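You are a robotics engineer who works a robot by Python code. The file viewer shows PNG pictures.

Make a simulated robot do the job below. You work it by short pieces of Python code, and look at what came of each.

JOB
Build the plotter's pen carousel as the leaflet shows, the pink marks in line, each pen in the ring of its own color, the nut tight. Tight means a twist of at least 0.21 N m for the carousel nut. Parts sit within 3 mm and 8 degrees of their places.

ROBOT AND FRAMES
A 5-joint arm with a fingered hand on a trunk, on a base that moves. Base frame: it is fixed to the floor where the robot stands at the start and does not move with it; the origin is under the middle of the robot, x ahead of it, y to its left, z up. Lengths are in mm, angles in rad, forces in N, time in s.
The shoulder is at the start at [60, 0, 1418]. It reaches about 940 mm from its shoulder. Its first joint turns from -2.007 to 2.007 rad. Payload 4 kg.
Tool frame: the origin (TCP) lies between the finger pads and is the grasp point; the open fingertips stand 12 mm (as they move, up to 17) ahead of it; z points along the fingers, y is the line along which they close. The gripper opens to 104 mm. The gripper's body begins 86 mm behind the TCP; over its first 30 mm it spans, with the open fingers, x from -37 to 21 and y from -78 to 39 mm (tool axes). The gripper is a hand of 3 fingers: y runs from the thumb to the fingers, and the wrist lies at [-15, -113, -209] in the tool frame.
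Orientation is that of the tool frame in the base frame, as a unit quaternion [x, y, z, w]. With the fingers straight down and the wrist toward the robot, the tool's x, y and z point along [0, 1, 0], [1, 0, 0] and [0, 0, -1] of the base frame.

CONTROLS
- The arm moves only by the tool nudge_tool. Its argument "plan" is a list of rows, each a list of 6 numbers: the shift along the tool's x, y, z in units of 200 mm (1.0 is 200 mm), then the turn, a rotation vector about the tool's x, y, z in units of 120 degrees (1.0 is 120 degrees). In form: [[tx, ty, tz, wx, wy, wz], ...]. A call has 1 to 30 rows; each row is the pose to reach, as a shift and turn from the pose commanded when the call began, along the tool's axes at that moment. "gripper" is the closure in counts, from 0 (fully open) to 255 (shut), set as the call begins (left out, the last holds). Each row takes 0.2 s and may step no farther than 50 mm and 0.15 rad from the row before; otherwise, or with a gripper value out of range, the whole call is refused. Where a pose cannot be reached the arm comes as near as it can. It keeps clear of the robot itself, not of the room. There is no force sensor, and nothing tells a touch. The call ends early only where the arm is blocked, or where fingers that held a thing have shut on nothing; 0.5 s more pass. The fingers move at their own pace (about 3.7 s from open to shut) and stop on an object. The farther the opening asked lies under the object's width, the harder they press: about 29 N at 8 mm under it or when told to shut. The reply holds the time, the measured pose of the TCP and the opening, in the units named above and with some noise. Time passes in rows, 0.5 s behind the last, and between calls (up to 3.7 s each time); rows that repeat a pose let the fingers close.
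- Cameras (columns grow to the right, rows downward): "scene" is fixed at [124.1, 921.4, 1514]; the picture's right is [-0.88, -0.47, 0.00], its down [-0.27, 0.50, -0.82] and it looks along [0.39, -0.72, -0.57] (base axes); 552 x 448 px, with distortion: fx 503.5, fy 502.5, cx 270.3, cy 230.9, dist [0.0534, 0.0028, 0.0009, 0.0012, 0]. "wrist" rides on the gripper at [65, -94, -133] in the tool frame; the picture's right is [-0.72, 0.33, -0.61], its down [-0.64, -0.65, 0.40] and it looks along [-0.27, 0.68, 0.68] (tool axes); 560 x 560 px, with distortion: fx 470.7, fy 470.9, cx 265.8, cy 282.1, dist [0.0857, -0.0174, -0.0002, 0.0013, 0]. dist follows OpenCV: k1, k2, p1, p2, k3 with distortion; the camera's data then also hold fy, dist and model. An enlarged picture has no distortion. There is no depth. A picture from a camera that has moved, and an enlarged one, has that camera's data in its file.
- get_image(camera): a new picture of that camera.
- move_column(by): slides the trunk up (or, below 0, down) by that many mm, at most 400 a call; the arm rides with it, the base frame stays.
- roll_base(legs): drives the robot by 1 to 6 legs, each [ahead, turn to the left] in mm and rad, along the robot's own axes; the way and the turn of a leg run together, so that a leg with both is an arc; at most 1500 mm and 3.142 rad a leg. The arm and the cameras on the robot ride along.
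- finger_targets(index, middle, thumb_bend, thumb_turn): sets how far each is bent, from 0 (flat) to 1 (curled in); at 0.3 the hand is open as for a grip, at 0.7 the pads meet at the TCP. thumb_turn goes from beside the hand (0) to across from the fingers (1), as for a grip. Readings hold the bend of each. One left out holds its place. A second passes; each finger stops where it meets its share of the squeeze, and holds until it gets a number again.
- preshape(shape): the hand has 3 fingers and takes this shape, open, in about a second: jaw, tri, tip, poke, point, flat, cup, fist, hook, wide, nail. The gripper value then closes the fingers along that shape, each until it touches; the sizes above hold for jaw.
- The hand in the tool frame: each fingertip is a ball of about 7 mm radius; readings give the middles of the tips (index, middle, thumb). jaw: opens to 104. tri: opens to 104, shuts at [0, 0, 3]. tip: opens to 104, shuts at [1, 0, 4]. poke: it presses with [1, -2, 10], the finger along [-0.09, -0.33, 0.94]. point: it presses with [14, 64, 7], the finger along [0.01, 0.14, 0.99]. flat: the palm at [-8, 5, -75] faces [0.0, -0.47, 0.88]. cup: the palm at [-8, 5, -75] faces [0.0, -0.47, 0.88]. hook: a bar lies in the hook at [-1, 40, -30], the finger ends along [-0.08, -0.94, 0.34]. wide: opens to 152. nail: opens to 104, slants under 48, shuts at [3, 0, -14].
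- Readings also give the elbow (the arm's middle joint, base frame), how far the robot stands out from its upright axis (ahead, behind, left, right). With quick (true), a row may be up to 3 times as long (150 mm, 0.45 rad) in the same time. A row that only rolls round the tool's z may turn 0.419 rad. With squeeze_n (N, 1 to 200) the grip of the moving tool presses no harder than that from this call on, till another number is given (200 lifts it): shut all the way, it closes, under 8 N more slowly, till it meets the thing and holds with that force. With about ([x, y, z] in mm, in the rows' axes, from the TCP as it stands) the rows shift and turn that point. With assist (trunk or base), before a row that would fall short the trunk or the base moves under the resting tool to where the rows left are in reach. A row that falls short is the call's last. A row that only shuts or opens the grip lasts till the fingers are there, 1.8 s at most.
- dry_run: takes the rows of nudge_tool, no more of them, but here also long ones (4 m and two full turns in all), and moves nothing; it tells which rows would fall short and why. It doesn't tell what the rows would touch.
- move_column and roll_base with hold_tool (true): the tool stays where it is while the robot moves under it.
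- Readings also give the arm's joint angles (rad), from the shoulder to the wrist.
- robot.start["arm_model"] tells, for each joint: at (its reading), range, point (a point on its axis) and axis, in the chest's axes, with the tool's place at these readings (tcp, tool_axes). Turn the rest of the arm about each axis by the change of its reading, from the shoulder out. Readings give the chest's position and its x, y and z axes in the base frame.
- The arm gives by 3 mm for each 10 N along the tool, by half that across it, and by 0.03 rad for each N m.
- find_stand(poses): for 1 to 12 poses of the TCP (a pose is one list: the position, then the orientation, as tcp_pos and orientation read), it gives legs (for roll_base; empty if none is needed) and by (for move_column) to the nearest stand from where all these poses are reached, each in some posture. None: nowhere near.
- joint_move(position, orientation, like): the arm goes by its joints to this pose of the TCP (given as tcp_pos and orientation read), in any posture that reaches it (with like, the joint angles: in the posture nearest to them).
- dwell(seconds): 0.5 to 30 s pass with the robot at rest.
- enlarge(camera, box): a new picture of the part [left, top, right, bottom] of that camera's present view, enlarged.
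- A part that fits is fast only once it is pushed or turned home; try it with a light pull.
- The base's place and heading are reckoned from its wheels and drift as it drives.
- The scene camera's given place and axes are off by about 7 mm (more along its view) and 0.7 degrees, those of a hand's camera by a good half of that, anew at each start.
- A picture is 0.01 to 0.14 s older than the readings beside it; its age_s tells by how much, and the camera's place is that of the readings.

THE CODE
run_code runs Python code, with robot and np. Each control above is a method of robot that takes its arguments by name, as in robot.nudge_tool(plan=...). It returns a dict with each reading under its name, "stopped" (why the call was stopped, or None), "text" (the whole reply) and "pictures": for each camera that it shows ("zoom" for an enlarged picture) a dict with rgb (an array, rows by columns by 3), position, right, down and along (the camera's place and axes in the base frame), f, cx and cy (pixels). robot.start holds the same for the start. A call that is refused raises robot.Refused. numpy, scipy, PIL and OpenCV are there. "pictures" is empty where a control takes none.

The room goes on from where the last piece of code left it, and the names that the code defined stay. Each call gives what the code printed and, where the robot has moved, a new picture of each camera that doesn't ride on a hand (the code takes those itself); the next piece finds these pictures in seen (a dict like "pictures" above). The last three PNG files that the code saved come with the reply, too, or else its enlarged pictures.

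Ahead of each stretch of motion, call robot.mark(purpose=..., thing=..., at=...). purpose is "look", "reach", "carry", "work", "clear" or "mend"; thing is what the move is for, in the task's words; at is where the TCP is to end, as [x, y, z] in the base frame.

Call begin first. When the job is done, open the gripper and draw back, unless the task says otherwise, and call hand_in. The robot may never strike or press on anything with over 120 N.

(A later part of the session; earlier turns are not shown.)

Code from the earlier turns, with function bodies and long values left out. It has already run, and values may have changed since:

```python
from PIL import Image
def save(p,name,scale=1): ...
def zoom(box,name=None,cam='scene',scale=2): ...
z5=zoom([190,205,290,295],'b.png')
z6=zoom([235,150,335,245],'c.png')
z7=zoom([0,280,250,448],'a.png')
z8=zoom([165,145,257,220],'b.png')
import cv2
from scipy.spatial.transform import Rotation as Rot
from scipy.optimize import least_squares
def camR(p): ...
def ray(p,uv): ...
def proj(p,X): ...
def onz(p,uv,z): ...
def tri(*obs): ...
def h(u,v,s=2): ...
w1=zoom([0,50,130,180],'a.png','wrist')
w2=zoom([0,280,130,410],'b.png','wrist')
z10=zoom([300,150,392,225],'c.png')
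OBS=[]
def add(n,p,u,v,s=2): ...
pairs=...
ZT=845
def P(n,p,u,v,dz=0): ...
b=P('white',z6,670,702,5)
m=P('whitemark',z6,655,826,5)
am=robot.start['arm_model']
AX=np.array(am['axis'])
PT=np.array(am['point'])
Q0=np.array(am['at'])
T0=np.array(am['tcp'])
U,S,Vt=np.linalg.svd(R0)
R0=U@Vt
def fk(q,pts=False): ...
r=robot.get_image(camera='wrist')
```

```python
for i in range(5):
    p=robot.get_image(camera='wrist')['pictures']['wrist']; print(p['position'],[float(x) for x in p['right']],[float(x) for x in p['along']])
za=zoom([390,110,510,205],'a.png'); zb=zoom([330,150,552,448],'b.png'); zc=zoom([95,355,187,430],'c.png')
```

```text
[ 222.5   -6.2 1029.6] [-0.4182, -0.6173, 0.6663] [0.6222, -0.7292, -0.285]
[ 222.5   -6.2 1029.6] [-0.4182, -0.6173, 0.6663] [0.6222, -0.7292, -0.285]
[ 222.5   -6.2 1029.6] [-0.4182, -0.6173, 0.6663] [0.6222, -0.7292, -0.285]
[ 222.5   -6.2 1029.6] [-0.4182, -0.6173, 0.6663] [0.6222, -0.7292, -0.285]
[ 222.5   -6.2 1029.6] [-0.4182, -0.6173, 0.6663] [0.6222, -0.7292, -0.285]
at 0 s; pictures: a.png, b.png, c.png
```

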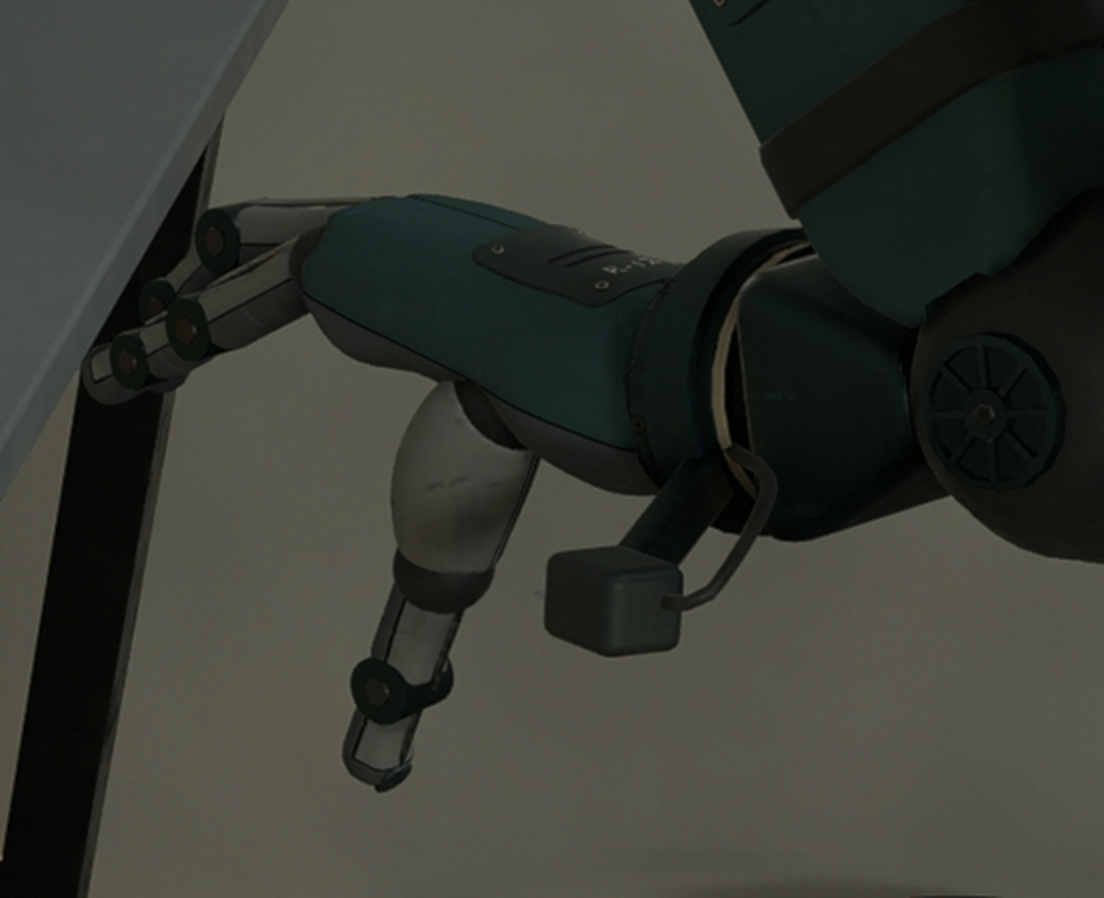

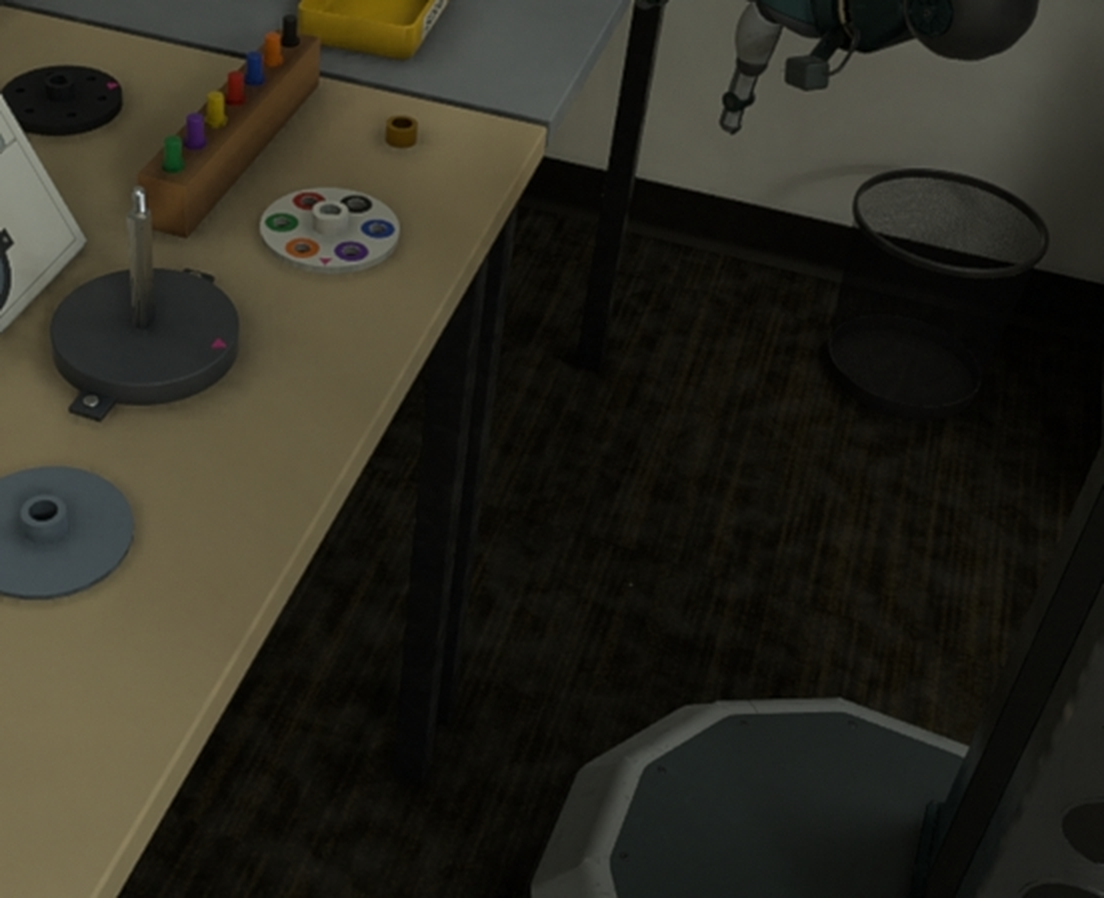

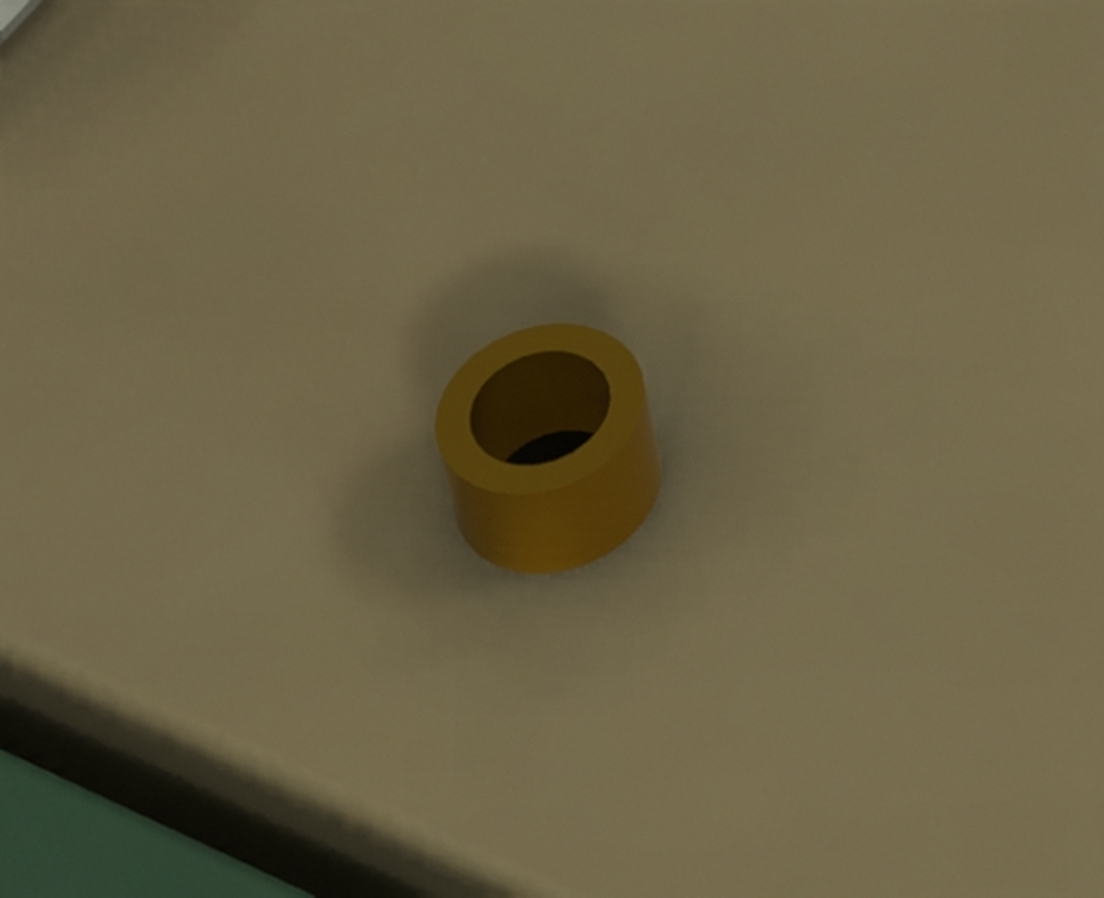

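```python
from scipy import ndimage as ndi
from PIL import ImageDraw
SC=robot.start['pictures']['scene']
def zat(X,cam='scene',mag=6,n=1,base=None):
    if base is None: base=SC if cam=='scene' else robot.get_image(camera='wrist')['pictures']['wrist']
    H,W=base['rgb'].shape[:2]
    u,v=proj(base,X)[0] if len(X)==3 else X
    w,hh=W/mag/2,H/mag/2
    u=np.clip(u,w,W-w); v=np.clip(v,hh,H-hh)
    box=[int(round(u-w)),int(round(v-hh)),int(round(u+w)),int(round(v+hh))]
    zs=[robot.enlarge(camera=cam,box=box)['pictures']['zoom'] for _ in range(n)]
    z=dict(zs[0]); z['rgb']=np.mean([np.asarray(k['rgb'],float) for k in zs],0); z['cam']=cam
    return z
def show(p,name,curves=(),pts=(),s=2,gamma=0.7):
    a=(np.asarray(p['rgb'],float)/255)**gamma; a=a/np.percentile(a,99.8)
    im=Image.fromarray((np.clip(a,0,1)*255).astype(np.uint8)); im=im.resize((im.width*s,im.height*s),Image.LANCZOS); d=ImageDraw.Draw(im)
    for c in curves:
        for u,v in (np.asarray(c)+.5)*s-.5: d.ellipse([u-1,v-1,u+1,v+1],fill=(0,255,255))
    for u,v in (np.asarray(pts).reshape(-1,2)+.5)*s-.5: d.ellipse([u-1,v-1,u+1,v+1],fill=(255,0,0))
    im.save(name)
def basis(n):
    n=np.array(n,float); n/=np.linalg.norm(n); a=np.cross([0,1,0],n); a/=np.linalg.norm(a); return a,np.cross(n,a),n
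def circ(c,r,o,a0=0,a1=360,N=60,n=(0,0,1)):
    # angles from the side that faces the camera at o
    n=np.array(n,float); n/=np.linalg.norm(n); c=np.array(c,float)
    a=np.array(o)-c; a-=n*(a@n); a/=np.linalg.norm(a); b=np.cross(n,a)
    t=np.radians(np.linspace(a0,a1,N)); return c+r*(np.outer(np.cos(t),a)+np.outer(np.sin(t),b))
def sil(c,r,o,z0,z1,side,N=12,n=(0,0,1)):
    n=np.array(n,float); n/=np.linalg.norm(n); c=np.array(c,float)
    a=np.array(o)-c; a-=n*(a@n); D=np.linalg.norm(a); a/=D; b=np.cross(n,a)
    t=np.arccos(r/D)*side; return c+r*(np.cos(t)*a+np.sin(t)*b)+np.outer(np.linspace(z0,z1,N),n)
def prep(p):
    if '_g' not in p: p['_g']=ndi.gaussian_filter(255*(np.asarray(p['rgb'],float)/255)**0.8,(0.8,0.8,0))
    return p['_g']
def edges(p,uv,w,thr=0.8):
    g=prep(p); t=np.gradient(uv,axis=0); t/=np.linalg.norm(t,axis=1)[:,None]+1e-9; nn=np.c_[t[:,1],-t[:,0]]
    s=np.arange(-w-1,w+1.01,0.25); prof=0
    for k in (-1.5,0,1.5):
        q=uv[:,None,:]+s[None,:,None]*nn[:,None,:]+k*t[:,None,:]
        prof=prof+np.stack([ndi.map_coordinates(g[...,c],[q[...,1],q[...,0]],order=1,mode='nearest') for c in range(3)],-1)/3
    d=np.linalg.norm(ndi.gaussian_filter1d(prof,2,axis=1,order=1),axis=2)*4
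    i=np.argmax(d*np.exp(-(s/(1.5*w))**2),1); st=d[np.arange(len(uv)),i]
    ok=(st>thr)&(np.abs(s[i])<w)&(uv[:,0]>3)&(uv[:,1]>3)&(uv[:,0]<g.shape[1]-4)&(uv[:,1]<g.shape[0]-4)
    return uv+s[i][:,None]*nn,nn,ok
def fit(pics,model,x0,ws=(10,6,4,3,2),prior=None,names=None,thr=0.8,verbose=True):
    x=np.array(x0,float)
    for w in ws:
        E=[[edges(p,proj(p,c),w,thr) for c in model(x,p)] for p in pics]
        def res(x):
            r=[(((proj(p,c)-e)*nn).sum(1))[ok] for p,Es in zip(pics,E) for c,(e,nn,ok) in zip(model(x,p),Es)]
            if prior: r.append(np.atleast_1d(prior(x)))
            return np.concatenate(r)
        s=least_squares(res,x,loss='cauchy',f_scale=max(0.4,w/5)); x=s.x
    if verbose: print('fit',x,'med',round(float(np.median(np.abs(s.fun))),2),'n',len(s.fun))
    if names:
        for p,Es,nm in zip(pics,E,names):
            if nm: show(p,nm,[proj(p,c) for c in model(x,p)])
    fit.E=E
    return x
def m_spacer(x,p):
    o=p['position']; c=np.array([x[0],x[1],ZT]); t=c+[0,0,x[2]]
    return [circ(t,x[3],o),circ(t,x[4],o),circ(c,x[3],o,-80,80,25),sil(c,x[3],o,2,x[2]-2,1),sil(c,x[3],o,2,x[2]-2,-1)]
sA=zat([538.8,-126.7,858],n=4); sB=zat([542.5,569.6,858],n=4)
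fit([sA],m_spacer,[538.8,-126.7,18,13.5,9],names=['a.png']); fit([sB],m_spacer,[542.5,569.6,18,13,9],names=['b.png'])
sS=zat([584,215,950],n=6)
u,v=proj(sS,[584,215.7,985])[0]; print(u,v)
im=Image.fromarray(np.clip(sS['rgb']*1.5,0,255).astype(np.uint8)).crop((int(u)-60,int(v)-60,int(u)+60,int(v)+60)).resize((960,960),Image.BICUBIC); im.save('c.png')
```

```text
fit [ 539.628 -128.902   16.561   13.346    8.9  ] med 0.21 n 169
fit [543.497 568.975  16.235  13.29    8.909] med 0.04 n 169
269.81672051542296 137.97397009587382
at 0 s; pictures: a.png, b.png, c.png
```

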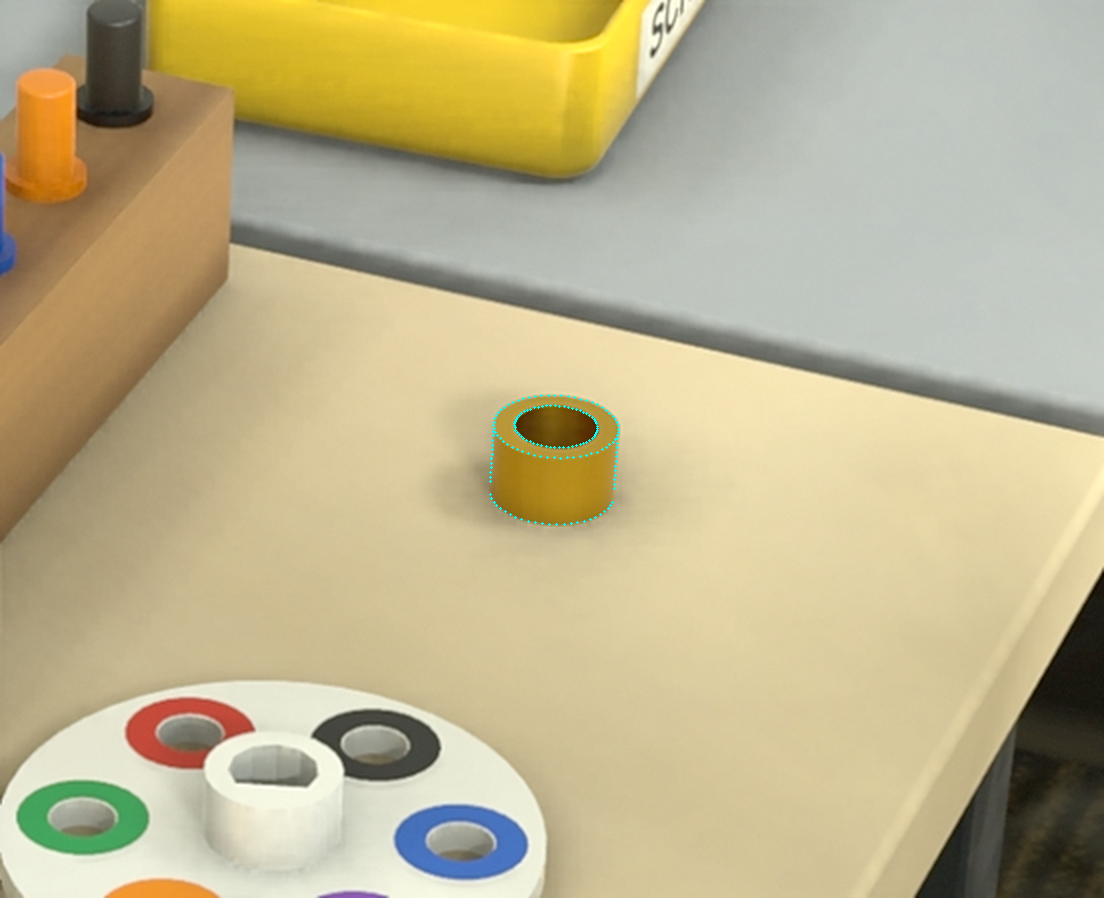

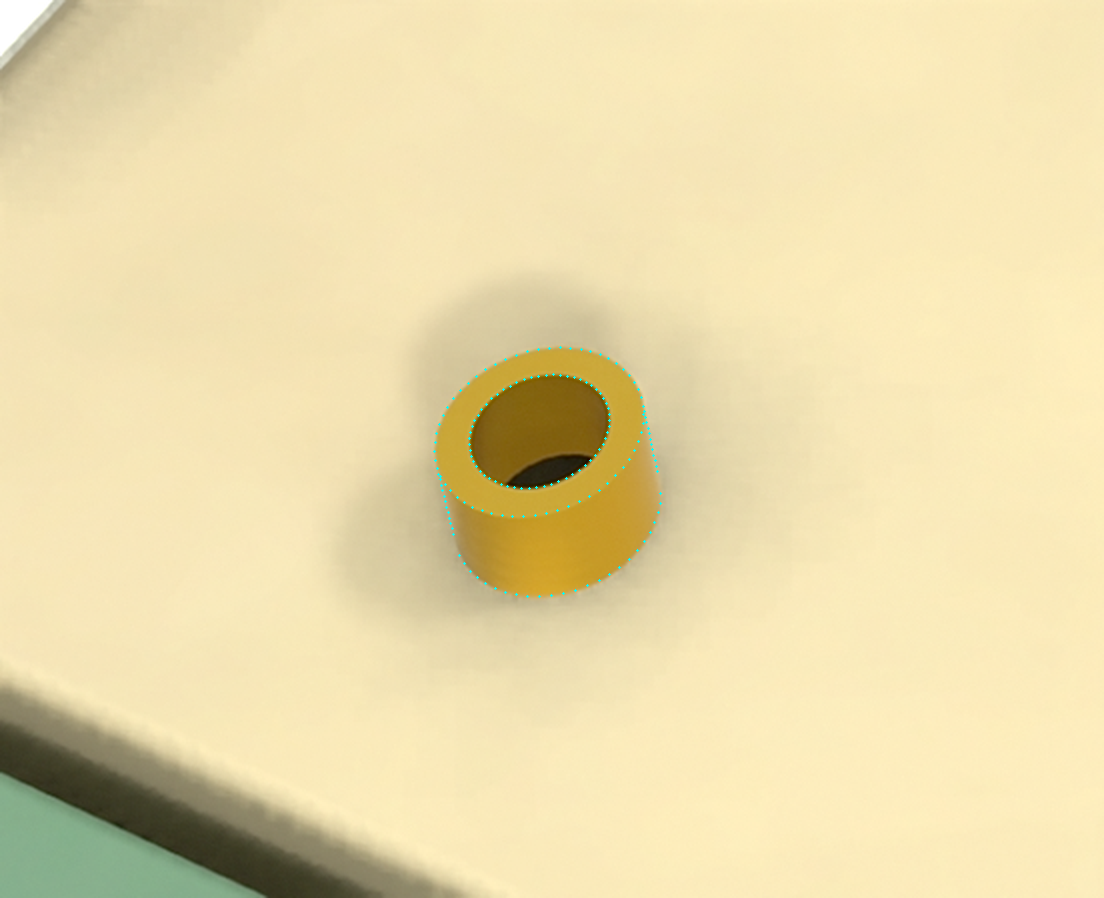

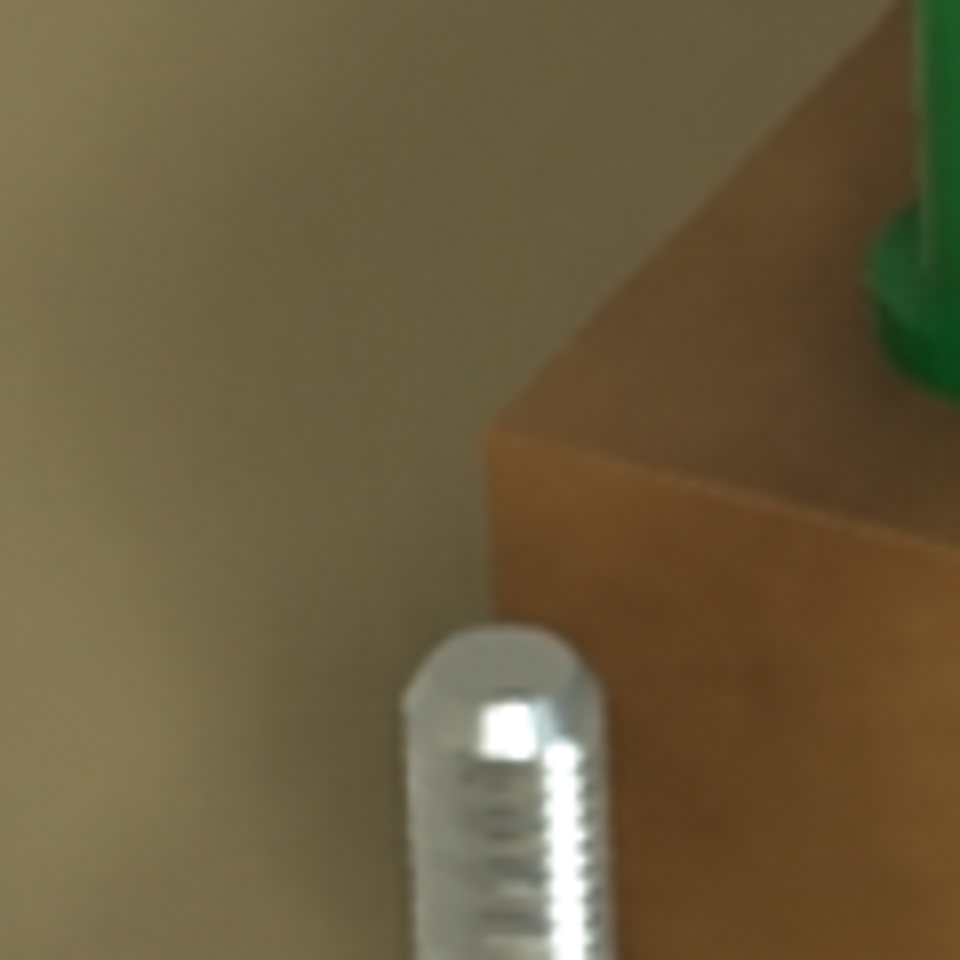

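```python
Z=np.array([0,0,1.])
def m_disc(x,p,holes=True):
    # x,y,thick,R,hubtop,hubr,ringR,ang,holer
    o=p['position']; c=np.array([x[0],x[1],ZT]); t=c+Z*x[2]; hb=c+Z*x[4]
    L=[circ(t,x[3],o,N=90),circ(c,x[3],o,-80,80,40),circ(hb,x[5],o,N=40),sil(c,x[5],o,x[2]+2,x[4]-2,1,6),sil(c,x[5],o,x[2]+2,x[4]-2,-1,6)]
    if holes:
        for k in range(6):
            a=np.radians(x[7]+30+60*k); L.append(circ(t+x[6]*np.array([np.cos(a),np.sin(a),0]),x[8],o,N=24))
    else: L.append(circ(hb,x[6],o,N=40))
    return L
sW=zat([533.5,23.7,852],n=4); sK=zat([828.8,-44,857],n=8); sL=zat([544,396.6,850],n=4); sC=zat([584,215.7,890],n=4); sP=zat([658,-52,900],n=4)
xw=fit([sW],m_disc,[533.5,23.7,5,54,19,13,37,111.8,6.3],names=['a.png'])
xk=fit([sK],m_disc,[828.8,-44,10,54,24,13,37,-132,4.2],names=['b.png'],thr=0.4)
xl=fit([sL],lambda x,p:m_disc(x,p,False),[544,396.6,3,54,18,13,9],names=['c.png'])
def m_base(x,p):
    o=p['position']; c=np.array([x[0],x[1],ZT])
    return [circ(c,x[2],o,-25,80,40),sil(c,x[2],o,3,14,1,6),sil(c,x[2],o,3,14,-1,6),sil(c,x[3],o,40,105,1,30),sil(c,x[4],o,40,105,-1,30),sil(c,x[5],o,116,126,1,8),sil(c,x[5],o,116,126,-1,8)]
xb=fit([sC],m_base,[584,215.7,66,7.5,7.5,4],ws=(5,3,2))
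def zof(p,uv,xy):
    o,d=ray(p,uv); t=((np.array(xy)-o[:2])@d[:2])/(d[:2]@d[:2]); return o+t*d
print(zof(z5,h(495,73),xb[:2])-ZT*Z,zof(z5,h(498,155),xb[:2])-ZT*Z,zof(z5,h(514,511),xb[:2])-ZT*Z)
```

```text
fit [532.405  26.473   6.784  54.01   20.842  13.626  37.357 111.632   6.972] med 0.25 n 324
fit [ 828.468  -42.977   10.371   54.404   24.788   13.525   37.576 -132.158    4.271] med 0.25 n 306
fit [543.578 397.841   4.266  53.554  18.546  13.427   8.907] med 0.24 n 222
fit [585.1   214.851  65.621   8.165   7.681   3.512] med 0.17 n 112
[584.631 214.545 130.629] [584.794 214.651 111.095] [585.022 214.8    20.939]
at 0 s; pictures: a.png, b.png, c.png
```

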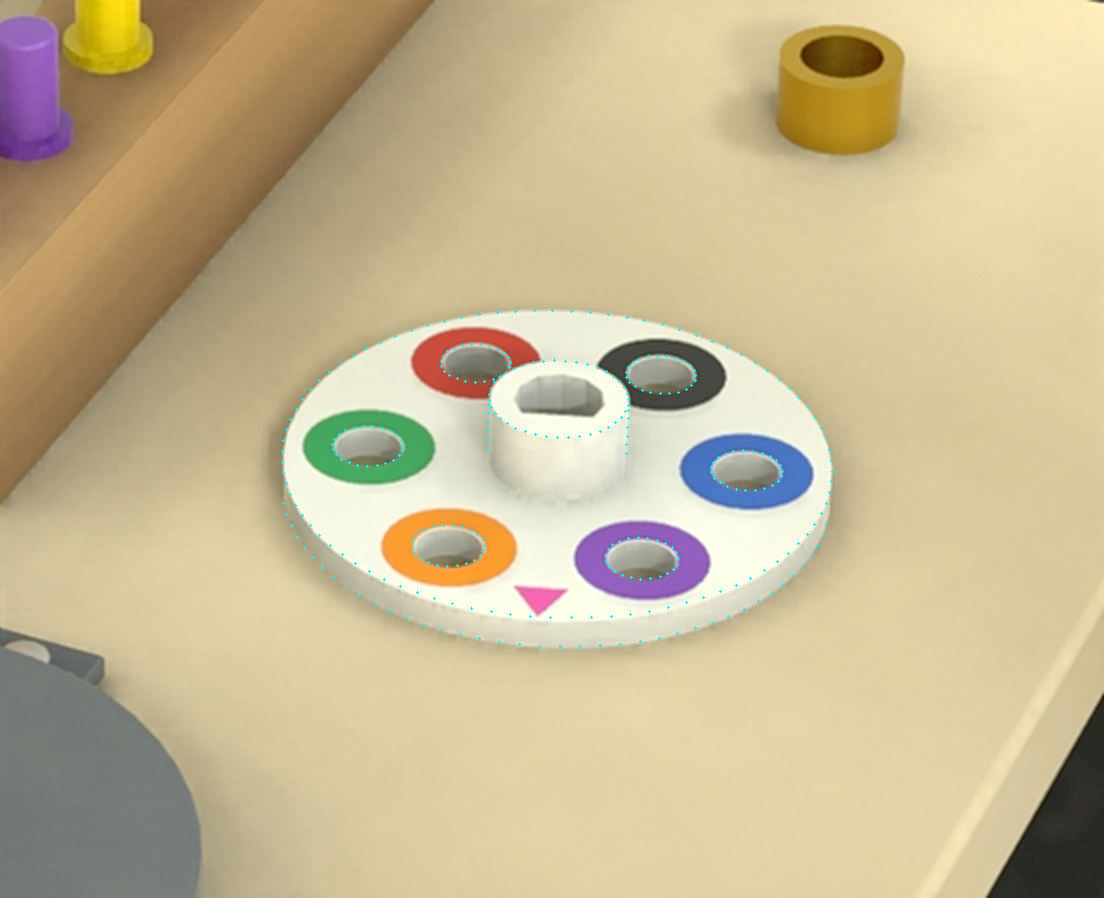

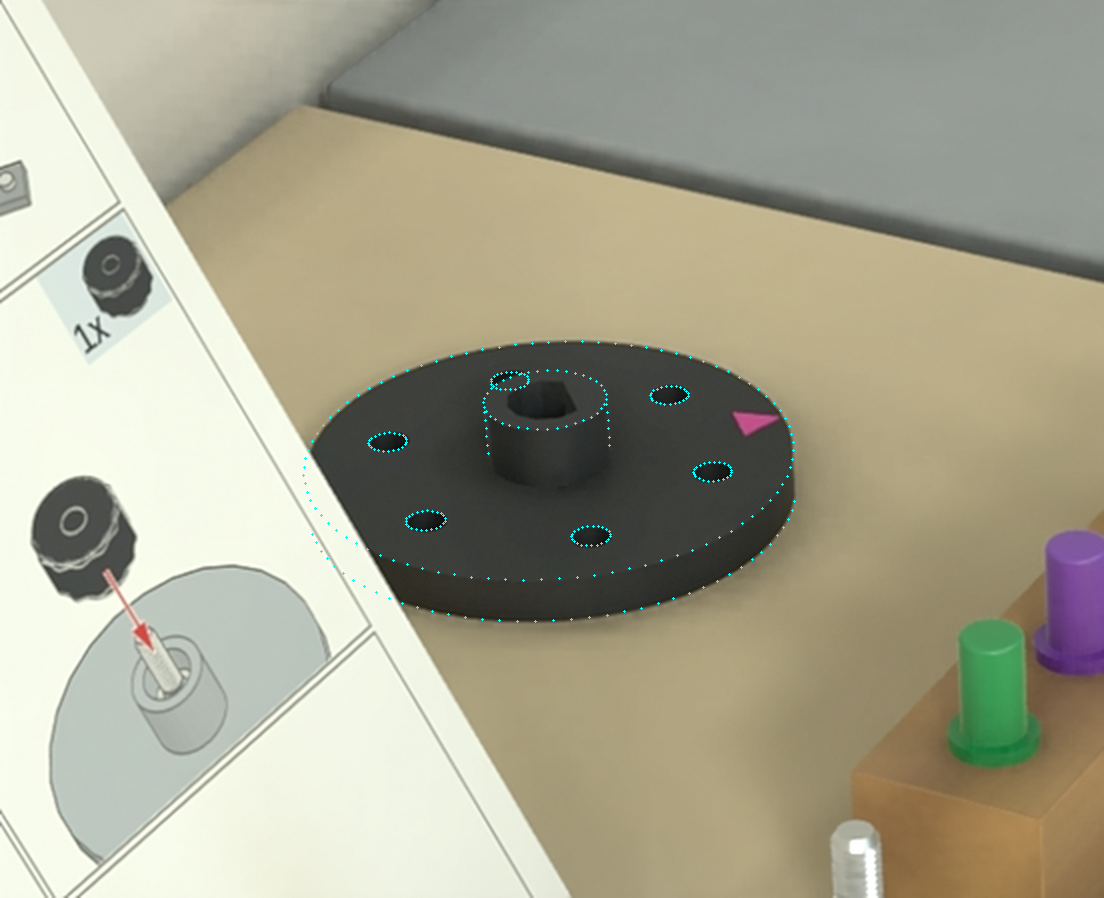

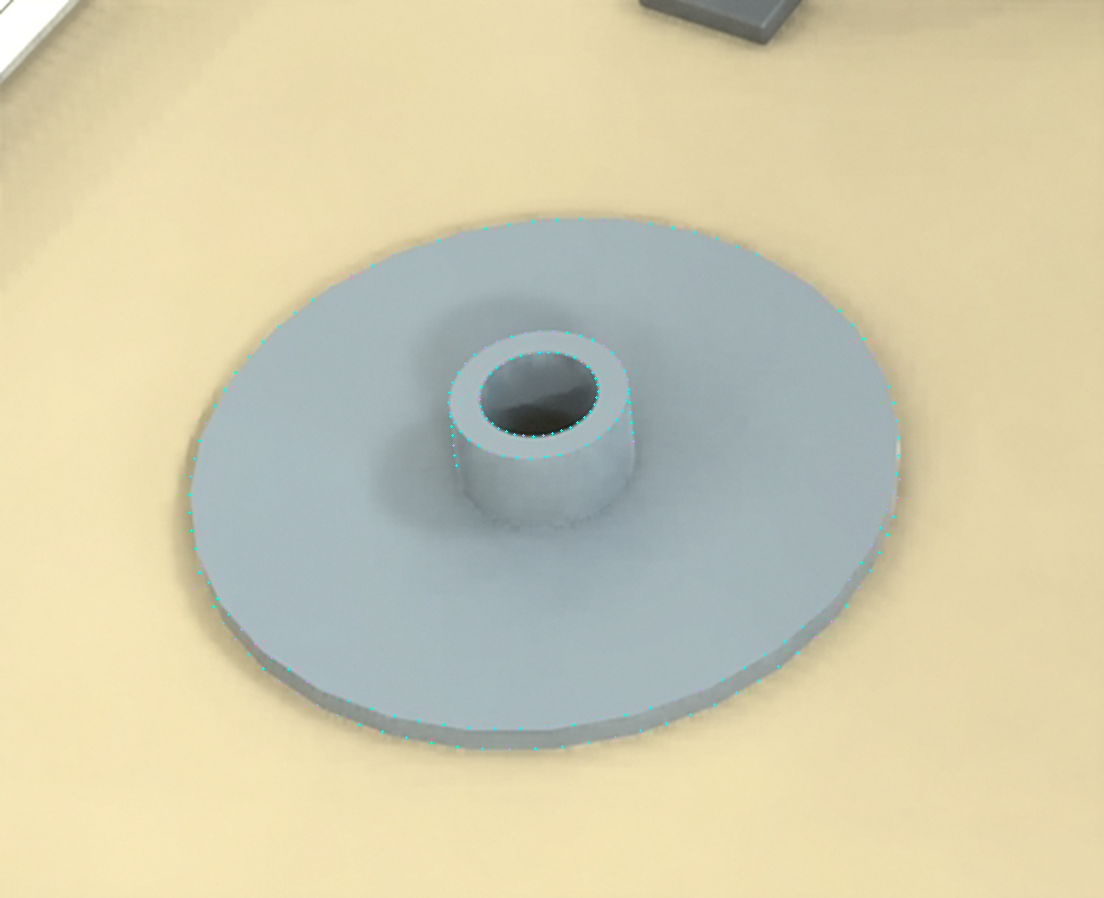

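```python
Rt=Rot.from_quat(robot.start['orientation']).as_matrix(); Tt=np.array(robot.start['tcp_pos'])
sH=zat(Tt+Rt@[0,-20,-60],n=6)
W0=robot.get_image(camera='wrist')['pictures']['wrist']
tips=np.array(robot.start['fingertips'])
cur=[proj(sH,Tt+np.array([[0,y,z] for z in range(-140,21,2)])@Rt.T) for y in (-100,-50,0,50)]+[proj(sH,Tt+np.array([[0,y,z] for y in range(-100,81,2)])@Rt.T) for z in (-100,-50,0)]
show(sH,'a.png',cur,proj(sH,Tt+np.r_[tips,[[65,-94,-133]]]@Rt.T))
show(W0,'b.png',[proj(W0,Tt+np.array([[0,0,z] for z in range(-90,41,5)])@Rt.T)],proj(W0,Tt+tips@Rt.T))
for n,u,v,z in [('leg',412,785,0),('leg2',440,725,0),('leg3',590,370,0),('bin',903,365,0),('b1',533,880,300),('b2',578,770,300),('b3',690,705,330),('b4',840,698,330)]: print(n,onz(zb,h(u,v),z))
```

```text
leg [ 474.322 -130.957    0.   ]
leg2 [ 477.809 -223.862    0.   ]
leg3 [ 527.12  -954.478    0.   ]
bin [  100.338 -1197.503     0.   ]
b1 [273.926 116.569 300.   ]
b2 [275.018 -10.631 300.   ]
b3 [ 200.652 -107.639  330.   ]
b4 [  76.938 -183.318  330.   ]
at 0 s; pictures: a.png, b.png
```

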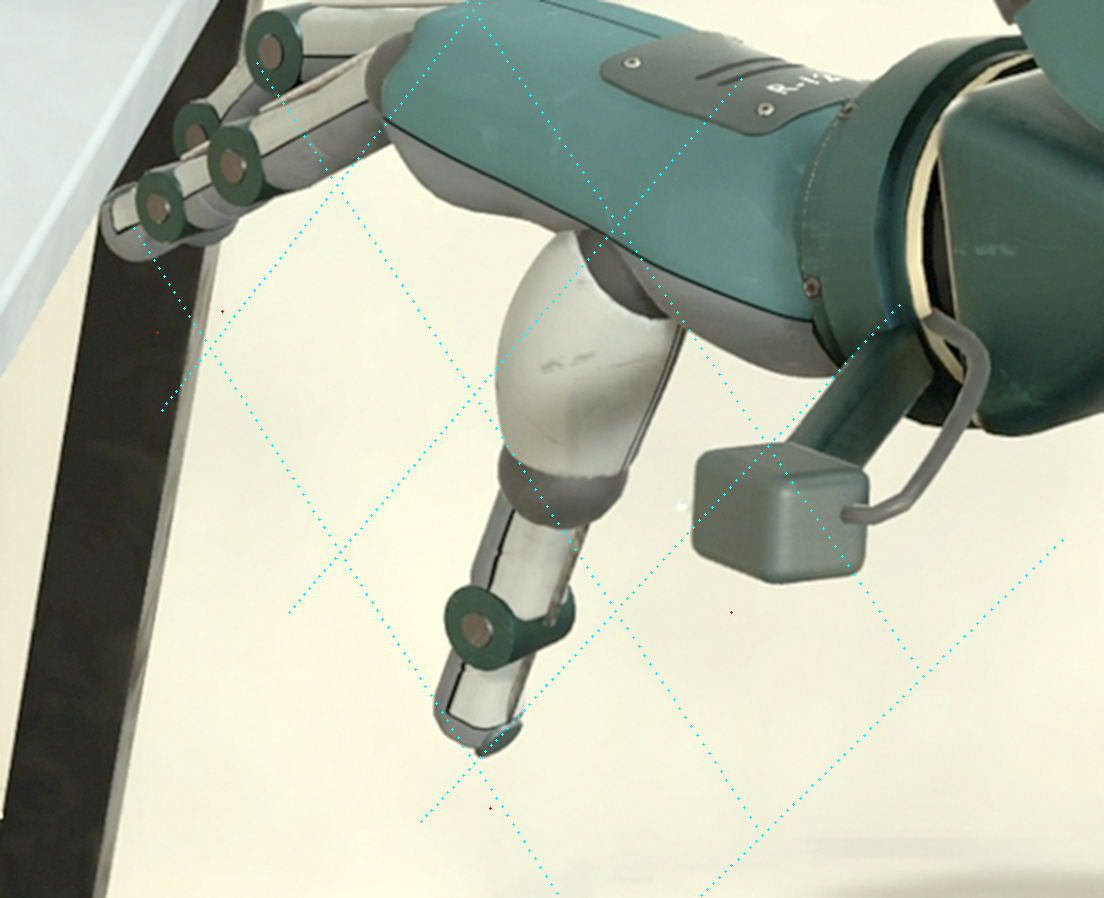

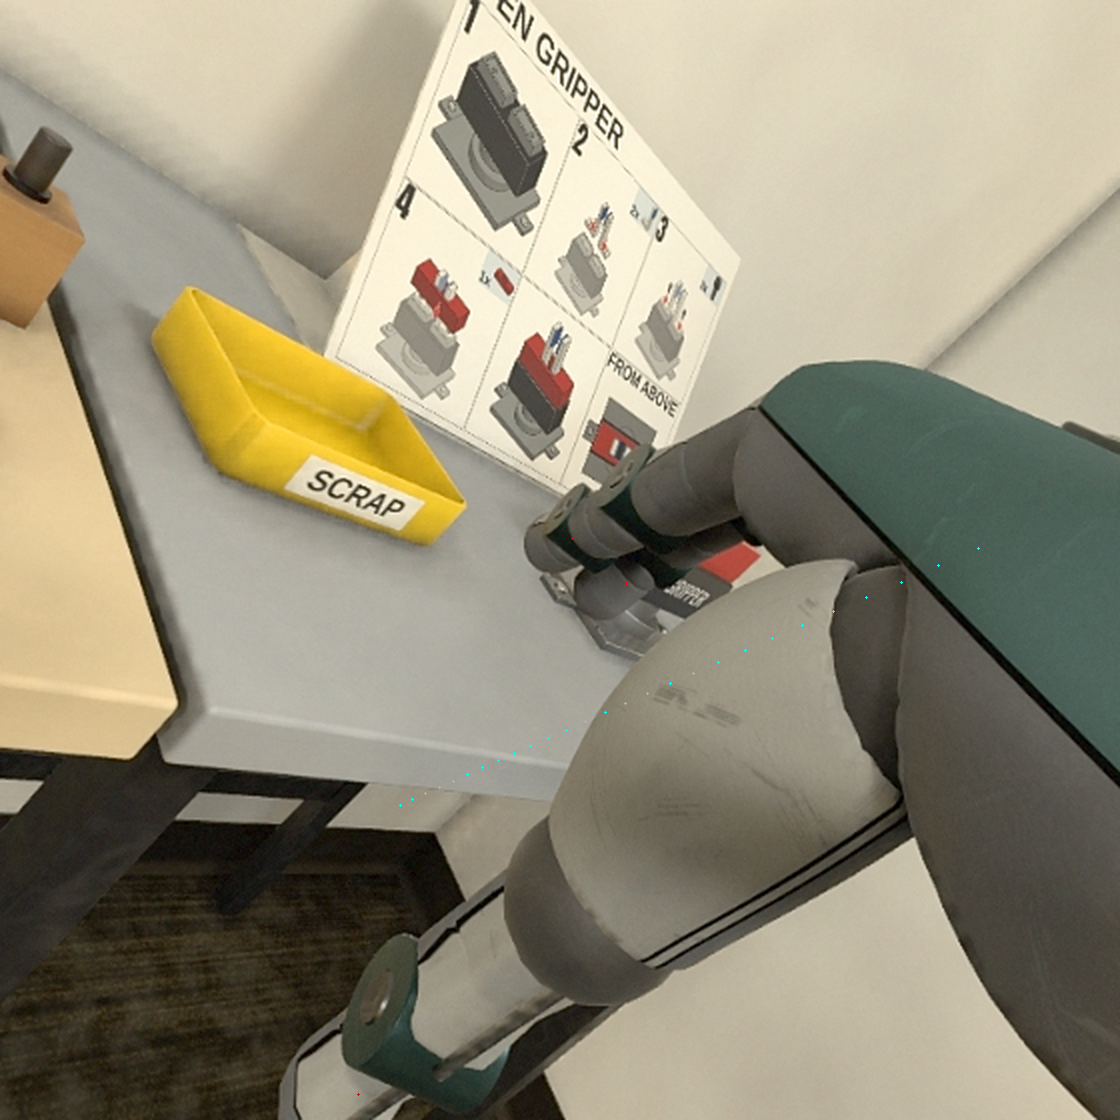

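```python
CAL={'scene':np.zeros(6),'wrist':np.zeros(6)}
def camname(p): return 'scene' if np.linalg.norm(np.array(p.get('_raw',p)['position'])-SC['position'])<1 else 'wrist'
def cor(p,cal=None,extra=None):
    raw=p.get('_raw',p); c=(CAL if cal is None else cal)[camname(raw)]
    R=camR(raw); pos=np.array(raw['position'])+R@c[:3]; R=R@Rot.from_rotvec(c[3:]/1000).as_matrix()
    if extra is not None: pos,R=extra(pos,R)
    q=dict(p); q.update(position=pos,right=R[:,0],down=R[:,1],along=R[:,2]); q['_raw']={k:raw[k] for k in('position','right','down','along')}
    return q
tipobs=[(sH,0,h(136,230)),(sH,2,h(474,714)),(W0,0,h(556,541)),(W0,1,h(607,586))]
names=list(pairs)
def res0(x):
    cal={'scene':x[:6],'wrist':x[6:12]}; r=[x[:3]/[5,5,8],x[3:6]/9,x[6:9]/3,x[9:12]/5]
    for i,n in enumerate(names):
        X=x[12+3*i:15+3*i]
        for p,u,v in pairs[n]: r.append((proj(cor(p,cal),X)[0]-h(u,v))/(2.5 if 'corner' in n else 0.8))
    for p,i,uv in tipobs: r.append((proj(cor(p,cal),Tt+Rt@tips[i])[0]-uv)/2.5)
    r.append([(x[12+3+2]-x[12+9+2]-1)/1.0])
    return np.concatenate(r)
x0=np.r_[np.zeros(12),np.concatenate([tri((a[0],h(*a[1:])),(b[0],h(*b[1:])))[0] for a,b in pairs.values()])]
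s=least_squares(res0,x0); print(s.x[:12],s.x[12:].reshape(-1,3),s.cost)
CAL={'scene':s.x[:6].copy(),'wrist':s.x[6:12].copy()}
ZT1=s.x[17]
def remap(xy,dz=0): return onz(cor(SC),proj(SC,[xy[0],xy[1],845+dz])[0],ZT1+dz*0.98)
for n,xy in [('black',xk),('white',xw),('lid',xl),('base',xb),('spA',[539.6,-128.9]),('spB',[543.5,569]),('leafR',[692.3,125.7]),('leafL',[662,565]),('edge',[386.1,609.3])]: print(n,remap(xy))
for n,u,v,z in [('leg',412,785,0),('leg2',440,725,0),('b2',578,770,230),('b3',690,705,230),('b4',840,698,230)]: print(n,onz(cor(zb),h(u,v),z))
for pl in ([[0,0.1,0,0,0,0]],[[0,0,0,0,0,0.01]],[[0,0,0,0,0,0.03]],[[0,0,0,0,0,0.08]]):
    print(robot.dry_run(plan=pl))
```

```text
[  1.141   2.412   5.128 -13.546   3.475   0.033   3.088  -0.245  -1.26    1.163   3.305   1.985] [[ 616.877 -139.647  895.34 ]
 [ 616.535 -139.557  849.164]
 [ 635.996 -118.75   918.802]
 [ 419.774 -165.656  848.372]
 [ 419.361 -177.939  848.279]] 3.9163617227563745
black [794.786  -5.098 849.164]
white [511.675  58.601 849.164]
lid [525.883 414.894 849.164]
base [564.246 239.062 849.164]
spA [517.18  -89.12  849.164]
spB [527.412 580.515 849.164]
leafR [666.479 154.394 849.164]
leafL [642.268 576.794 849.164]
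edge [374.565 619.513 849.164]
leg [ 455.088 -105.215    0.   ]
leg2 [ 458.033 -196.191    0.   ]
b2 [268.846 -40.952 230.   ]
b3 [ 192.83  -168.531  230.   ]
b4 [  60.261 -249.271  230.   ]
{'stopped': None, 'text': 'every row is in reach\nfingertips at the last pose, as now bent (base frame): [[369.0, -176.0, 990.0], [361.0, -191.0, 989.0], [281.0, -121.0, 935.0]]', 'every row is in reach': '', 'fingertips at the last pose, as now bent (base frame)': [[369.0, -176.0, 990.0], [361.0, -191.0, 989.0], [281.0, -121.0, 935.0]], 'pictures': {}}
{'stopped': None, 'text': 'every row is in reach\nfingertips at the last pose, as now bent (base frame): [[354.0, -167.0, 981.0], [346.0, -182.0, 979.0], [267.0, -110.0, 926.0]]', 'every row is in reach': '', 'fingertips at the last pose, as now bent (base frame)': [[354.0, -167.0, 981.0], [346.0, -182.0, 979.0], [267.0, -110.0, 926.0]], 'pictures': {}}
{'stopped': None, 'text': 'every row is in reach\nfingertips at the last pose, as now bent (base frame): [[353.0, -169.0, 981.0], [344.0, -183.0, 979.0], [269.0, -108.0, 926.0]]', 'every row is in reach': '', 'fingertips at the last pose, as now bent (base frame)': [[353.0, -169.0, 981.0], [344.0, -183.0, 979.0], [269.0, -108.0, 926.0]], 'pictures': {}}
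{'stopped': None, 'text': 'would fall short: row 1 (row 1: joint 4 at its end (1 is at the shoulder); short by 1.0 mm and 0.157 rad; no clear posture reaches the last pose from here; it does with the tool turned by [0.349, 0.384, 0.07] rad about the base axes; with assist the robot looks for a place from which the rows are in reach)\nfingertips at the last pose, as now bent (base frame): [[350.0, -174.0, 980.0], [339.0, -187.0, 978.0], [273.0, -104.0, 927.0]]', 'would fall short': 'row 1 (row 1: joint 4 at its end (1 is at the shoulder); short by 1.0 mm and 0.157 rad; no clear posture reaches the last pose from here; it does with the tool turned by [0.349, 0.384, 0.07] rad about the base axes; with assist the robot looks for a place from which the rows are in reach)', 'fingertips at the last pose, as now bent (base frame)': [[350.0, -174.0, 980.0], [339.0, -187.0, 978.0], [273.0, -104.0, 927.0]], 'pictures': {}}
at 0 s; pictures: scene
```

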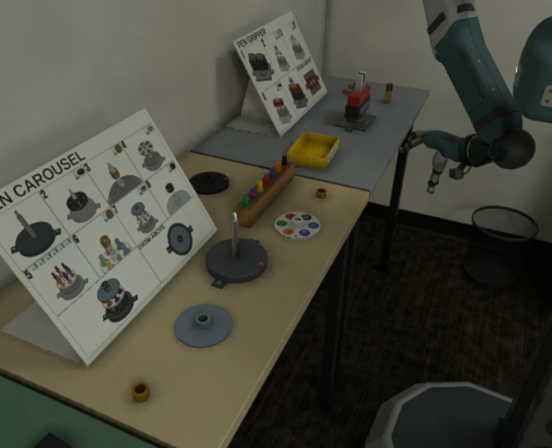

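```python
WV=R0.T@(PT[5]-T0); AV=R0.T@AX[6]; AV/=np.linalg.norm(AV); E0=np.arctan2(AV[2],AV[1])
Rz=lambda a:Rot.from_rotvec([0,0,a]).as_matrix()
Ry=lambda a:Rot.from_rotvec([0,a,0]).as_matrix()
Rx=lambda a:Rot.from_rotvec([a,0,0]).as_matrix()
DOWN=np.array([[0,1,0],[1,0,0],[0,0,-1.]]).T
def att(e,q7): return Ry(e-E0)@DOWN@Rot.from_rotvec(AV*q7).as_matrix()
def att_of(R):
    a=R@AV; ph=np.arctan2(a[1],a[0]); e=np.arcsin(-a[2]); D=att(e,0).T@Rz(-ph)@R
    return e,Rot.from_matrix(D).as_rotvec()@AV,ph
ST={'S':np.array([60.,0,1418]),'hd':0.,'T':np.array([308.4,-140.8,955.5]),'R':R0.copy(),'last':robot.start}
def pose(T,e=E0,q7=0,S=None):
    S=ST['S'] if S is None else S
    A=att(e,q7); d=np.array(T[:2])-S[:2]; ph=np.arctan2(d[1],d[0])+np.arcsin((A@WV)[1]/np.linalg.norm(d)); return Rz(ph)@A
def joints(T,R,S=None,hd=None):
    S=ST['S'] if S is None else S; hd=ST['hd'] if hd is None else hd
    e,q7,ph=att_of(R); W=np.array(T)+R@WV-S; r=np.hypot(*W[:2]); d=np.hypot(r,W[2]); l1,l2=341.4,356.5; o1,o2=np.arctan2(37.4,339.35),np.arctan2(37.3,354.6)
    c=(d*d-l1*l1-l2*l2)/(2*l1*l2); b=np.arccos(c) if abs(c)<=1 else np.nan
    t1=np.arctan2(r,W[2])-np.arctan2(l2*np.sin(b),l1+l2*np.cos(b)); q2=t1-o1; q4=b+o1+o2
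    return np.array([hd-ph,q2,0,q4,0,np.pi/2+e-q2-q4,q7])
def path(wps,v=35,blend=40,n=None,wr=0.1):
    e,q7,_=att_of(ST['R']); k=v/wr
    Pn=[np.r_[ST['T'],e*k,q7*k]]
    for w in wps:
        w=list(w)
        if len(w)==5: e,q7=w[3:]
        Pn.append(np.r_[w[:3],e*k,q7*k])
    Q=[Pn[0]]
    for i,(a,b,c) in enumerate(zip(Pn,Pn[1:],Pn[2:])):
        la,lc=np.linalg.norm(a-b),np.linalg.norm(c-b); bl=blend[i] if np.ndim(blend) else blend
        p0=b+(a-b)*min(bl/la,.5); p1=b+(c-b)*min(bl/lc,.5)
        Q+=[(1-t)**2*p0+2*t*(1-t)*b+t*t*p1 for t in np.linspace(0,1,15)]
    Q=np.array(Q+[Pn[-1]]); s=np.r_[0,np.cumsum(np.linalg.norm(np.diff(Q,axis=0),axis=1))]
    if n is None: n=int(np.ceil(s[-1]/v))+(2 if s[-1]>v/2 else 1)
    wgt=np.minimum(np.minimum(np.arange(n)+.7,np.arange(n)[::-1]+.7),2.7); t=np.cumsum(wgt)/wgt.sum()*s[-1]
    X=np.array([np.interp(t,s,Q[:,j]) for j in range(5)]).T
    return [(x[:3],pose(x[:3],x[3]/k,x[4]/k)) for x in X]
def rows(ps): return [[float(x) for x in np.r_[ST['R'].T@(T-ST['T'])/200,Rot.from_matrix(ST['R'].T@R).as_rotvec()/np.radians(120)]] for T,R in ps]
LOG=[]
def report(r):
    ST['last']=r; LOG.append(({k:v for k,v in r.items() if k!='pictures'},ST['T'].copy(),ST['R'].copy()))
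    Rm=Rot.from_quat(r['orientation']).as_matrix()
    print('t',r['clock'],'stopped',r['stopped'],'cmd',ST['T'],'err',np.array(r['tcp_pos'])-ST['T'],'rot err mrad',1000*Rot.from_matrix(Rm@ST['R'].T).as_rotvec(),'open',r['opening'],'tips',r.get('fingertips'),'bend',r.get('bend'))
def run(ps,**kw):
    while ps:
        part,ps=ps[:30],ps[30:]
        r=robot.nudge_tool(plan=rows(part),**kw); kw={}
        ST['T'],ST['R']=np.array(part[-1][0],float),part[-1][1].copy(); report(r)
        if r['stopped']: print(r['text']); break
    return r
def go(wps,v=35,blend=40,n=None,**kw): return run(path(wps,v,blend,n),**kw)
def wpic(name=None,s=2):
    p=robot.get_image(camera='wrist')['pictures']['wrist']
    if name: show(p,name,s=s)
    return p
print(joints(ST['T'],ST['R']),robot.start['joint angles'])
ps=path([[470,20,1030,E0,0]])
print(np.array([joints(*p) for p in ps])); print(robot.dry_run(plan=rows(ps))['text'])
robot.mark(purpose='reach',thing='black carousel disc',at=[795,-5,873])
r=run(ps,gripper=110); print(r['text'],r['pictures'].keys())
W1=wpic('a.png')
```

```text
[ 0.574  1.684  0.     2.328  0.    -2.009  0.043] [0.574, 1.682, 0.0, 2.33, 0.0, -2.011, 0.042]
[[ 0.551  1.662  0.     2.341  0.    -1.986  0.042]
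 [ 0.496  1.607  0.     2.37   0.    -1.925  0.038]
 [ 0.412  1.514  0.     2.409  0.    -1.814  0.034]
 [ 0.335  1.414  0.     2.437  0.    -1.686  0.029]
 [ 0.263  1.313  0.     2.452  0.    -1.544  0.024]
 [ 0.196  1.212  0.     2.454  0.    -1.389  0.019]
 [ 0.135  1.118  0.     2.44   0.    -1.225  0.014]
 [ 0.08   1.034  0.     2.412  0.    -1.056  0.009]
 [ 0.029  0.964  0.     2.368  0.    -0.886  0.004]
 [-0.     0.927  0.     2.334  0.    -0.779  0.001]
 [-0.012  0.914  0.     2.318  0.    -0.736  0.   ]]
every row is in reach
fingertips at the last pose, as now bent (base frame): [[528.0, 27.0, 1027.0], [529.0, 10.0, 1026.0], [411.0, 19.0, 1028.0]]
t 2.6 stopped None cmd [ 470.   20. 1030.] err [-0.7 -1.5  0.1] rot err mrad [-2.812 -2.846  2.108] open 58.8 tips [[5.7, 37.8, 3.7], [-10.8, 36.1, 2.4], [-1.1, -37.7, 3.0]] bend [0.47, 0.48, 0.48, 1.0]
clock: 2.6
tcp_pos: [469.3, 18.5, 1030.1]
orientation: [0.702, 0.712, 0.0, 0.002]
opening: 58.8
shape: jaw
bend: [0.47, 0.48, 0.48, 1.0]
fingertips: [[5.7, 37.8, 3.7], [-10.8, 36.1, 2.4], [-1.1, -37.7, 3.0]]
joint angles: [-0.009, 0.913, 0.0, 2.323, 0.0, -0.744, -0.003]
elbow: [350.5, 1.7, 1595.6]
joints allow a turn about the tool's z of: [0.0, 0.0]
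trunk travel left (down, up): [-931.0, 59.0]
robot x, y, heading: [-1.6, 2.1, -0.001]
stands out: [538.0, 286.0, 326.0, 326.0]
chest position: [1.4, 0.1, 1416.9]
chest axes: [[1.0, 0.0, -0.0001], [0.0, 1.0, -0.0002], [0.0001, 0.0002, 1.0]] dict_keys([])
at 3 s; pictures: scene, a.png
```

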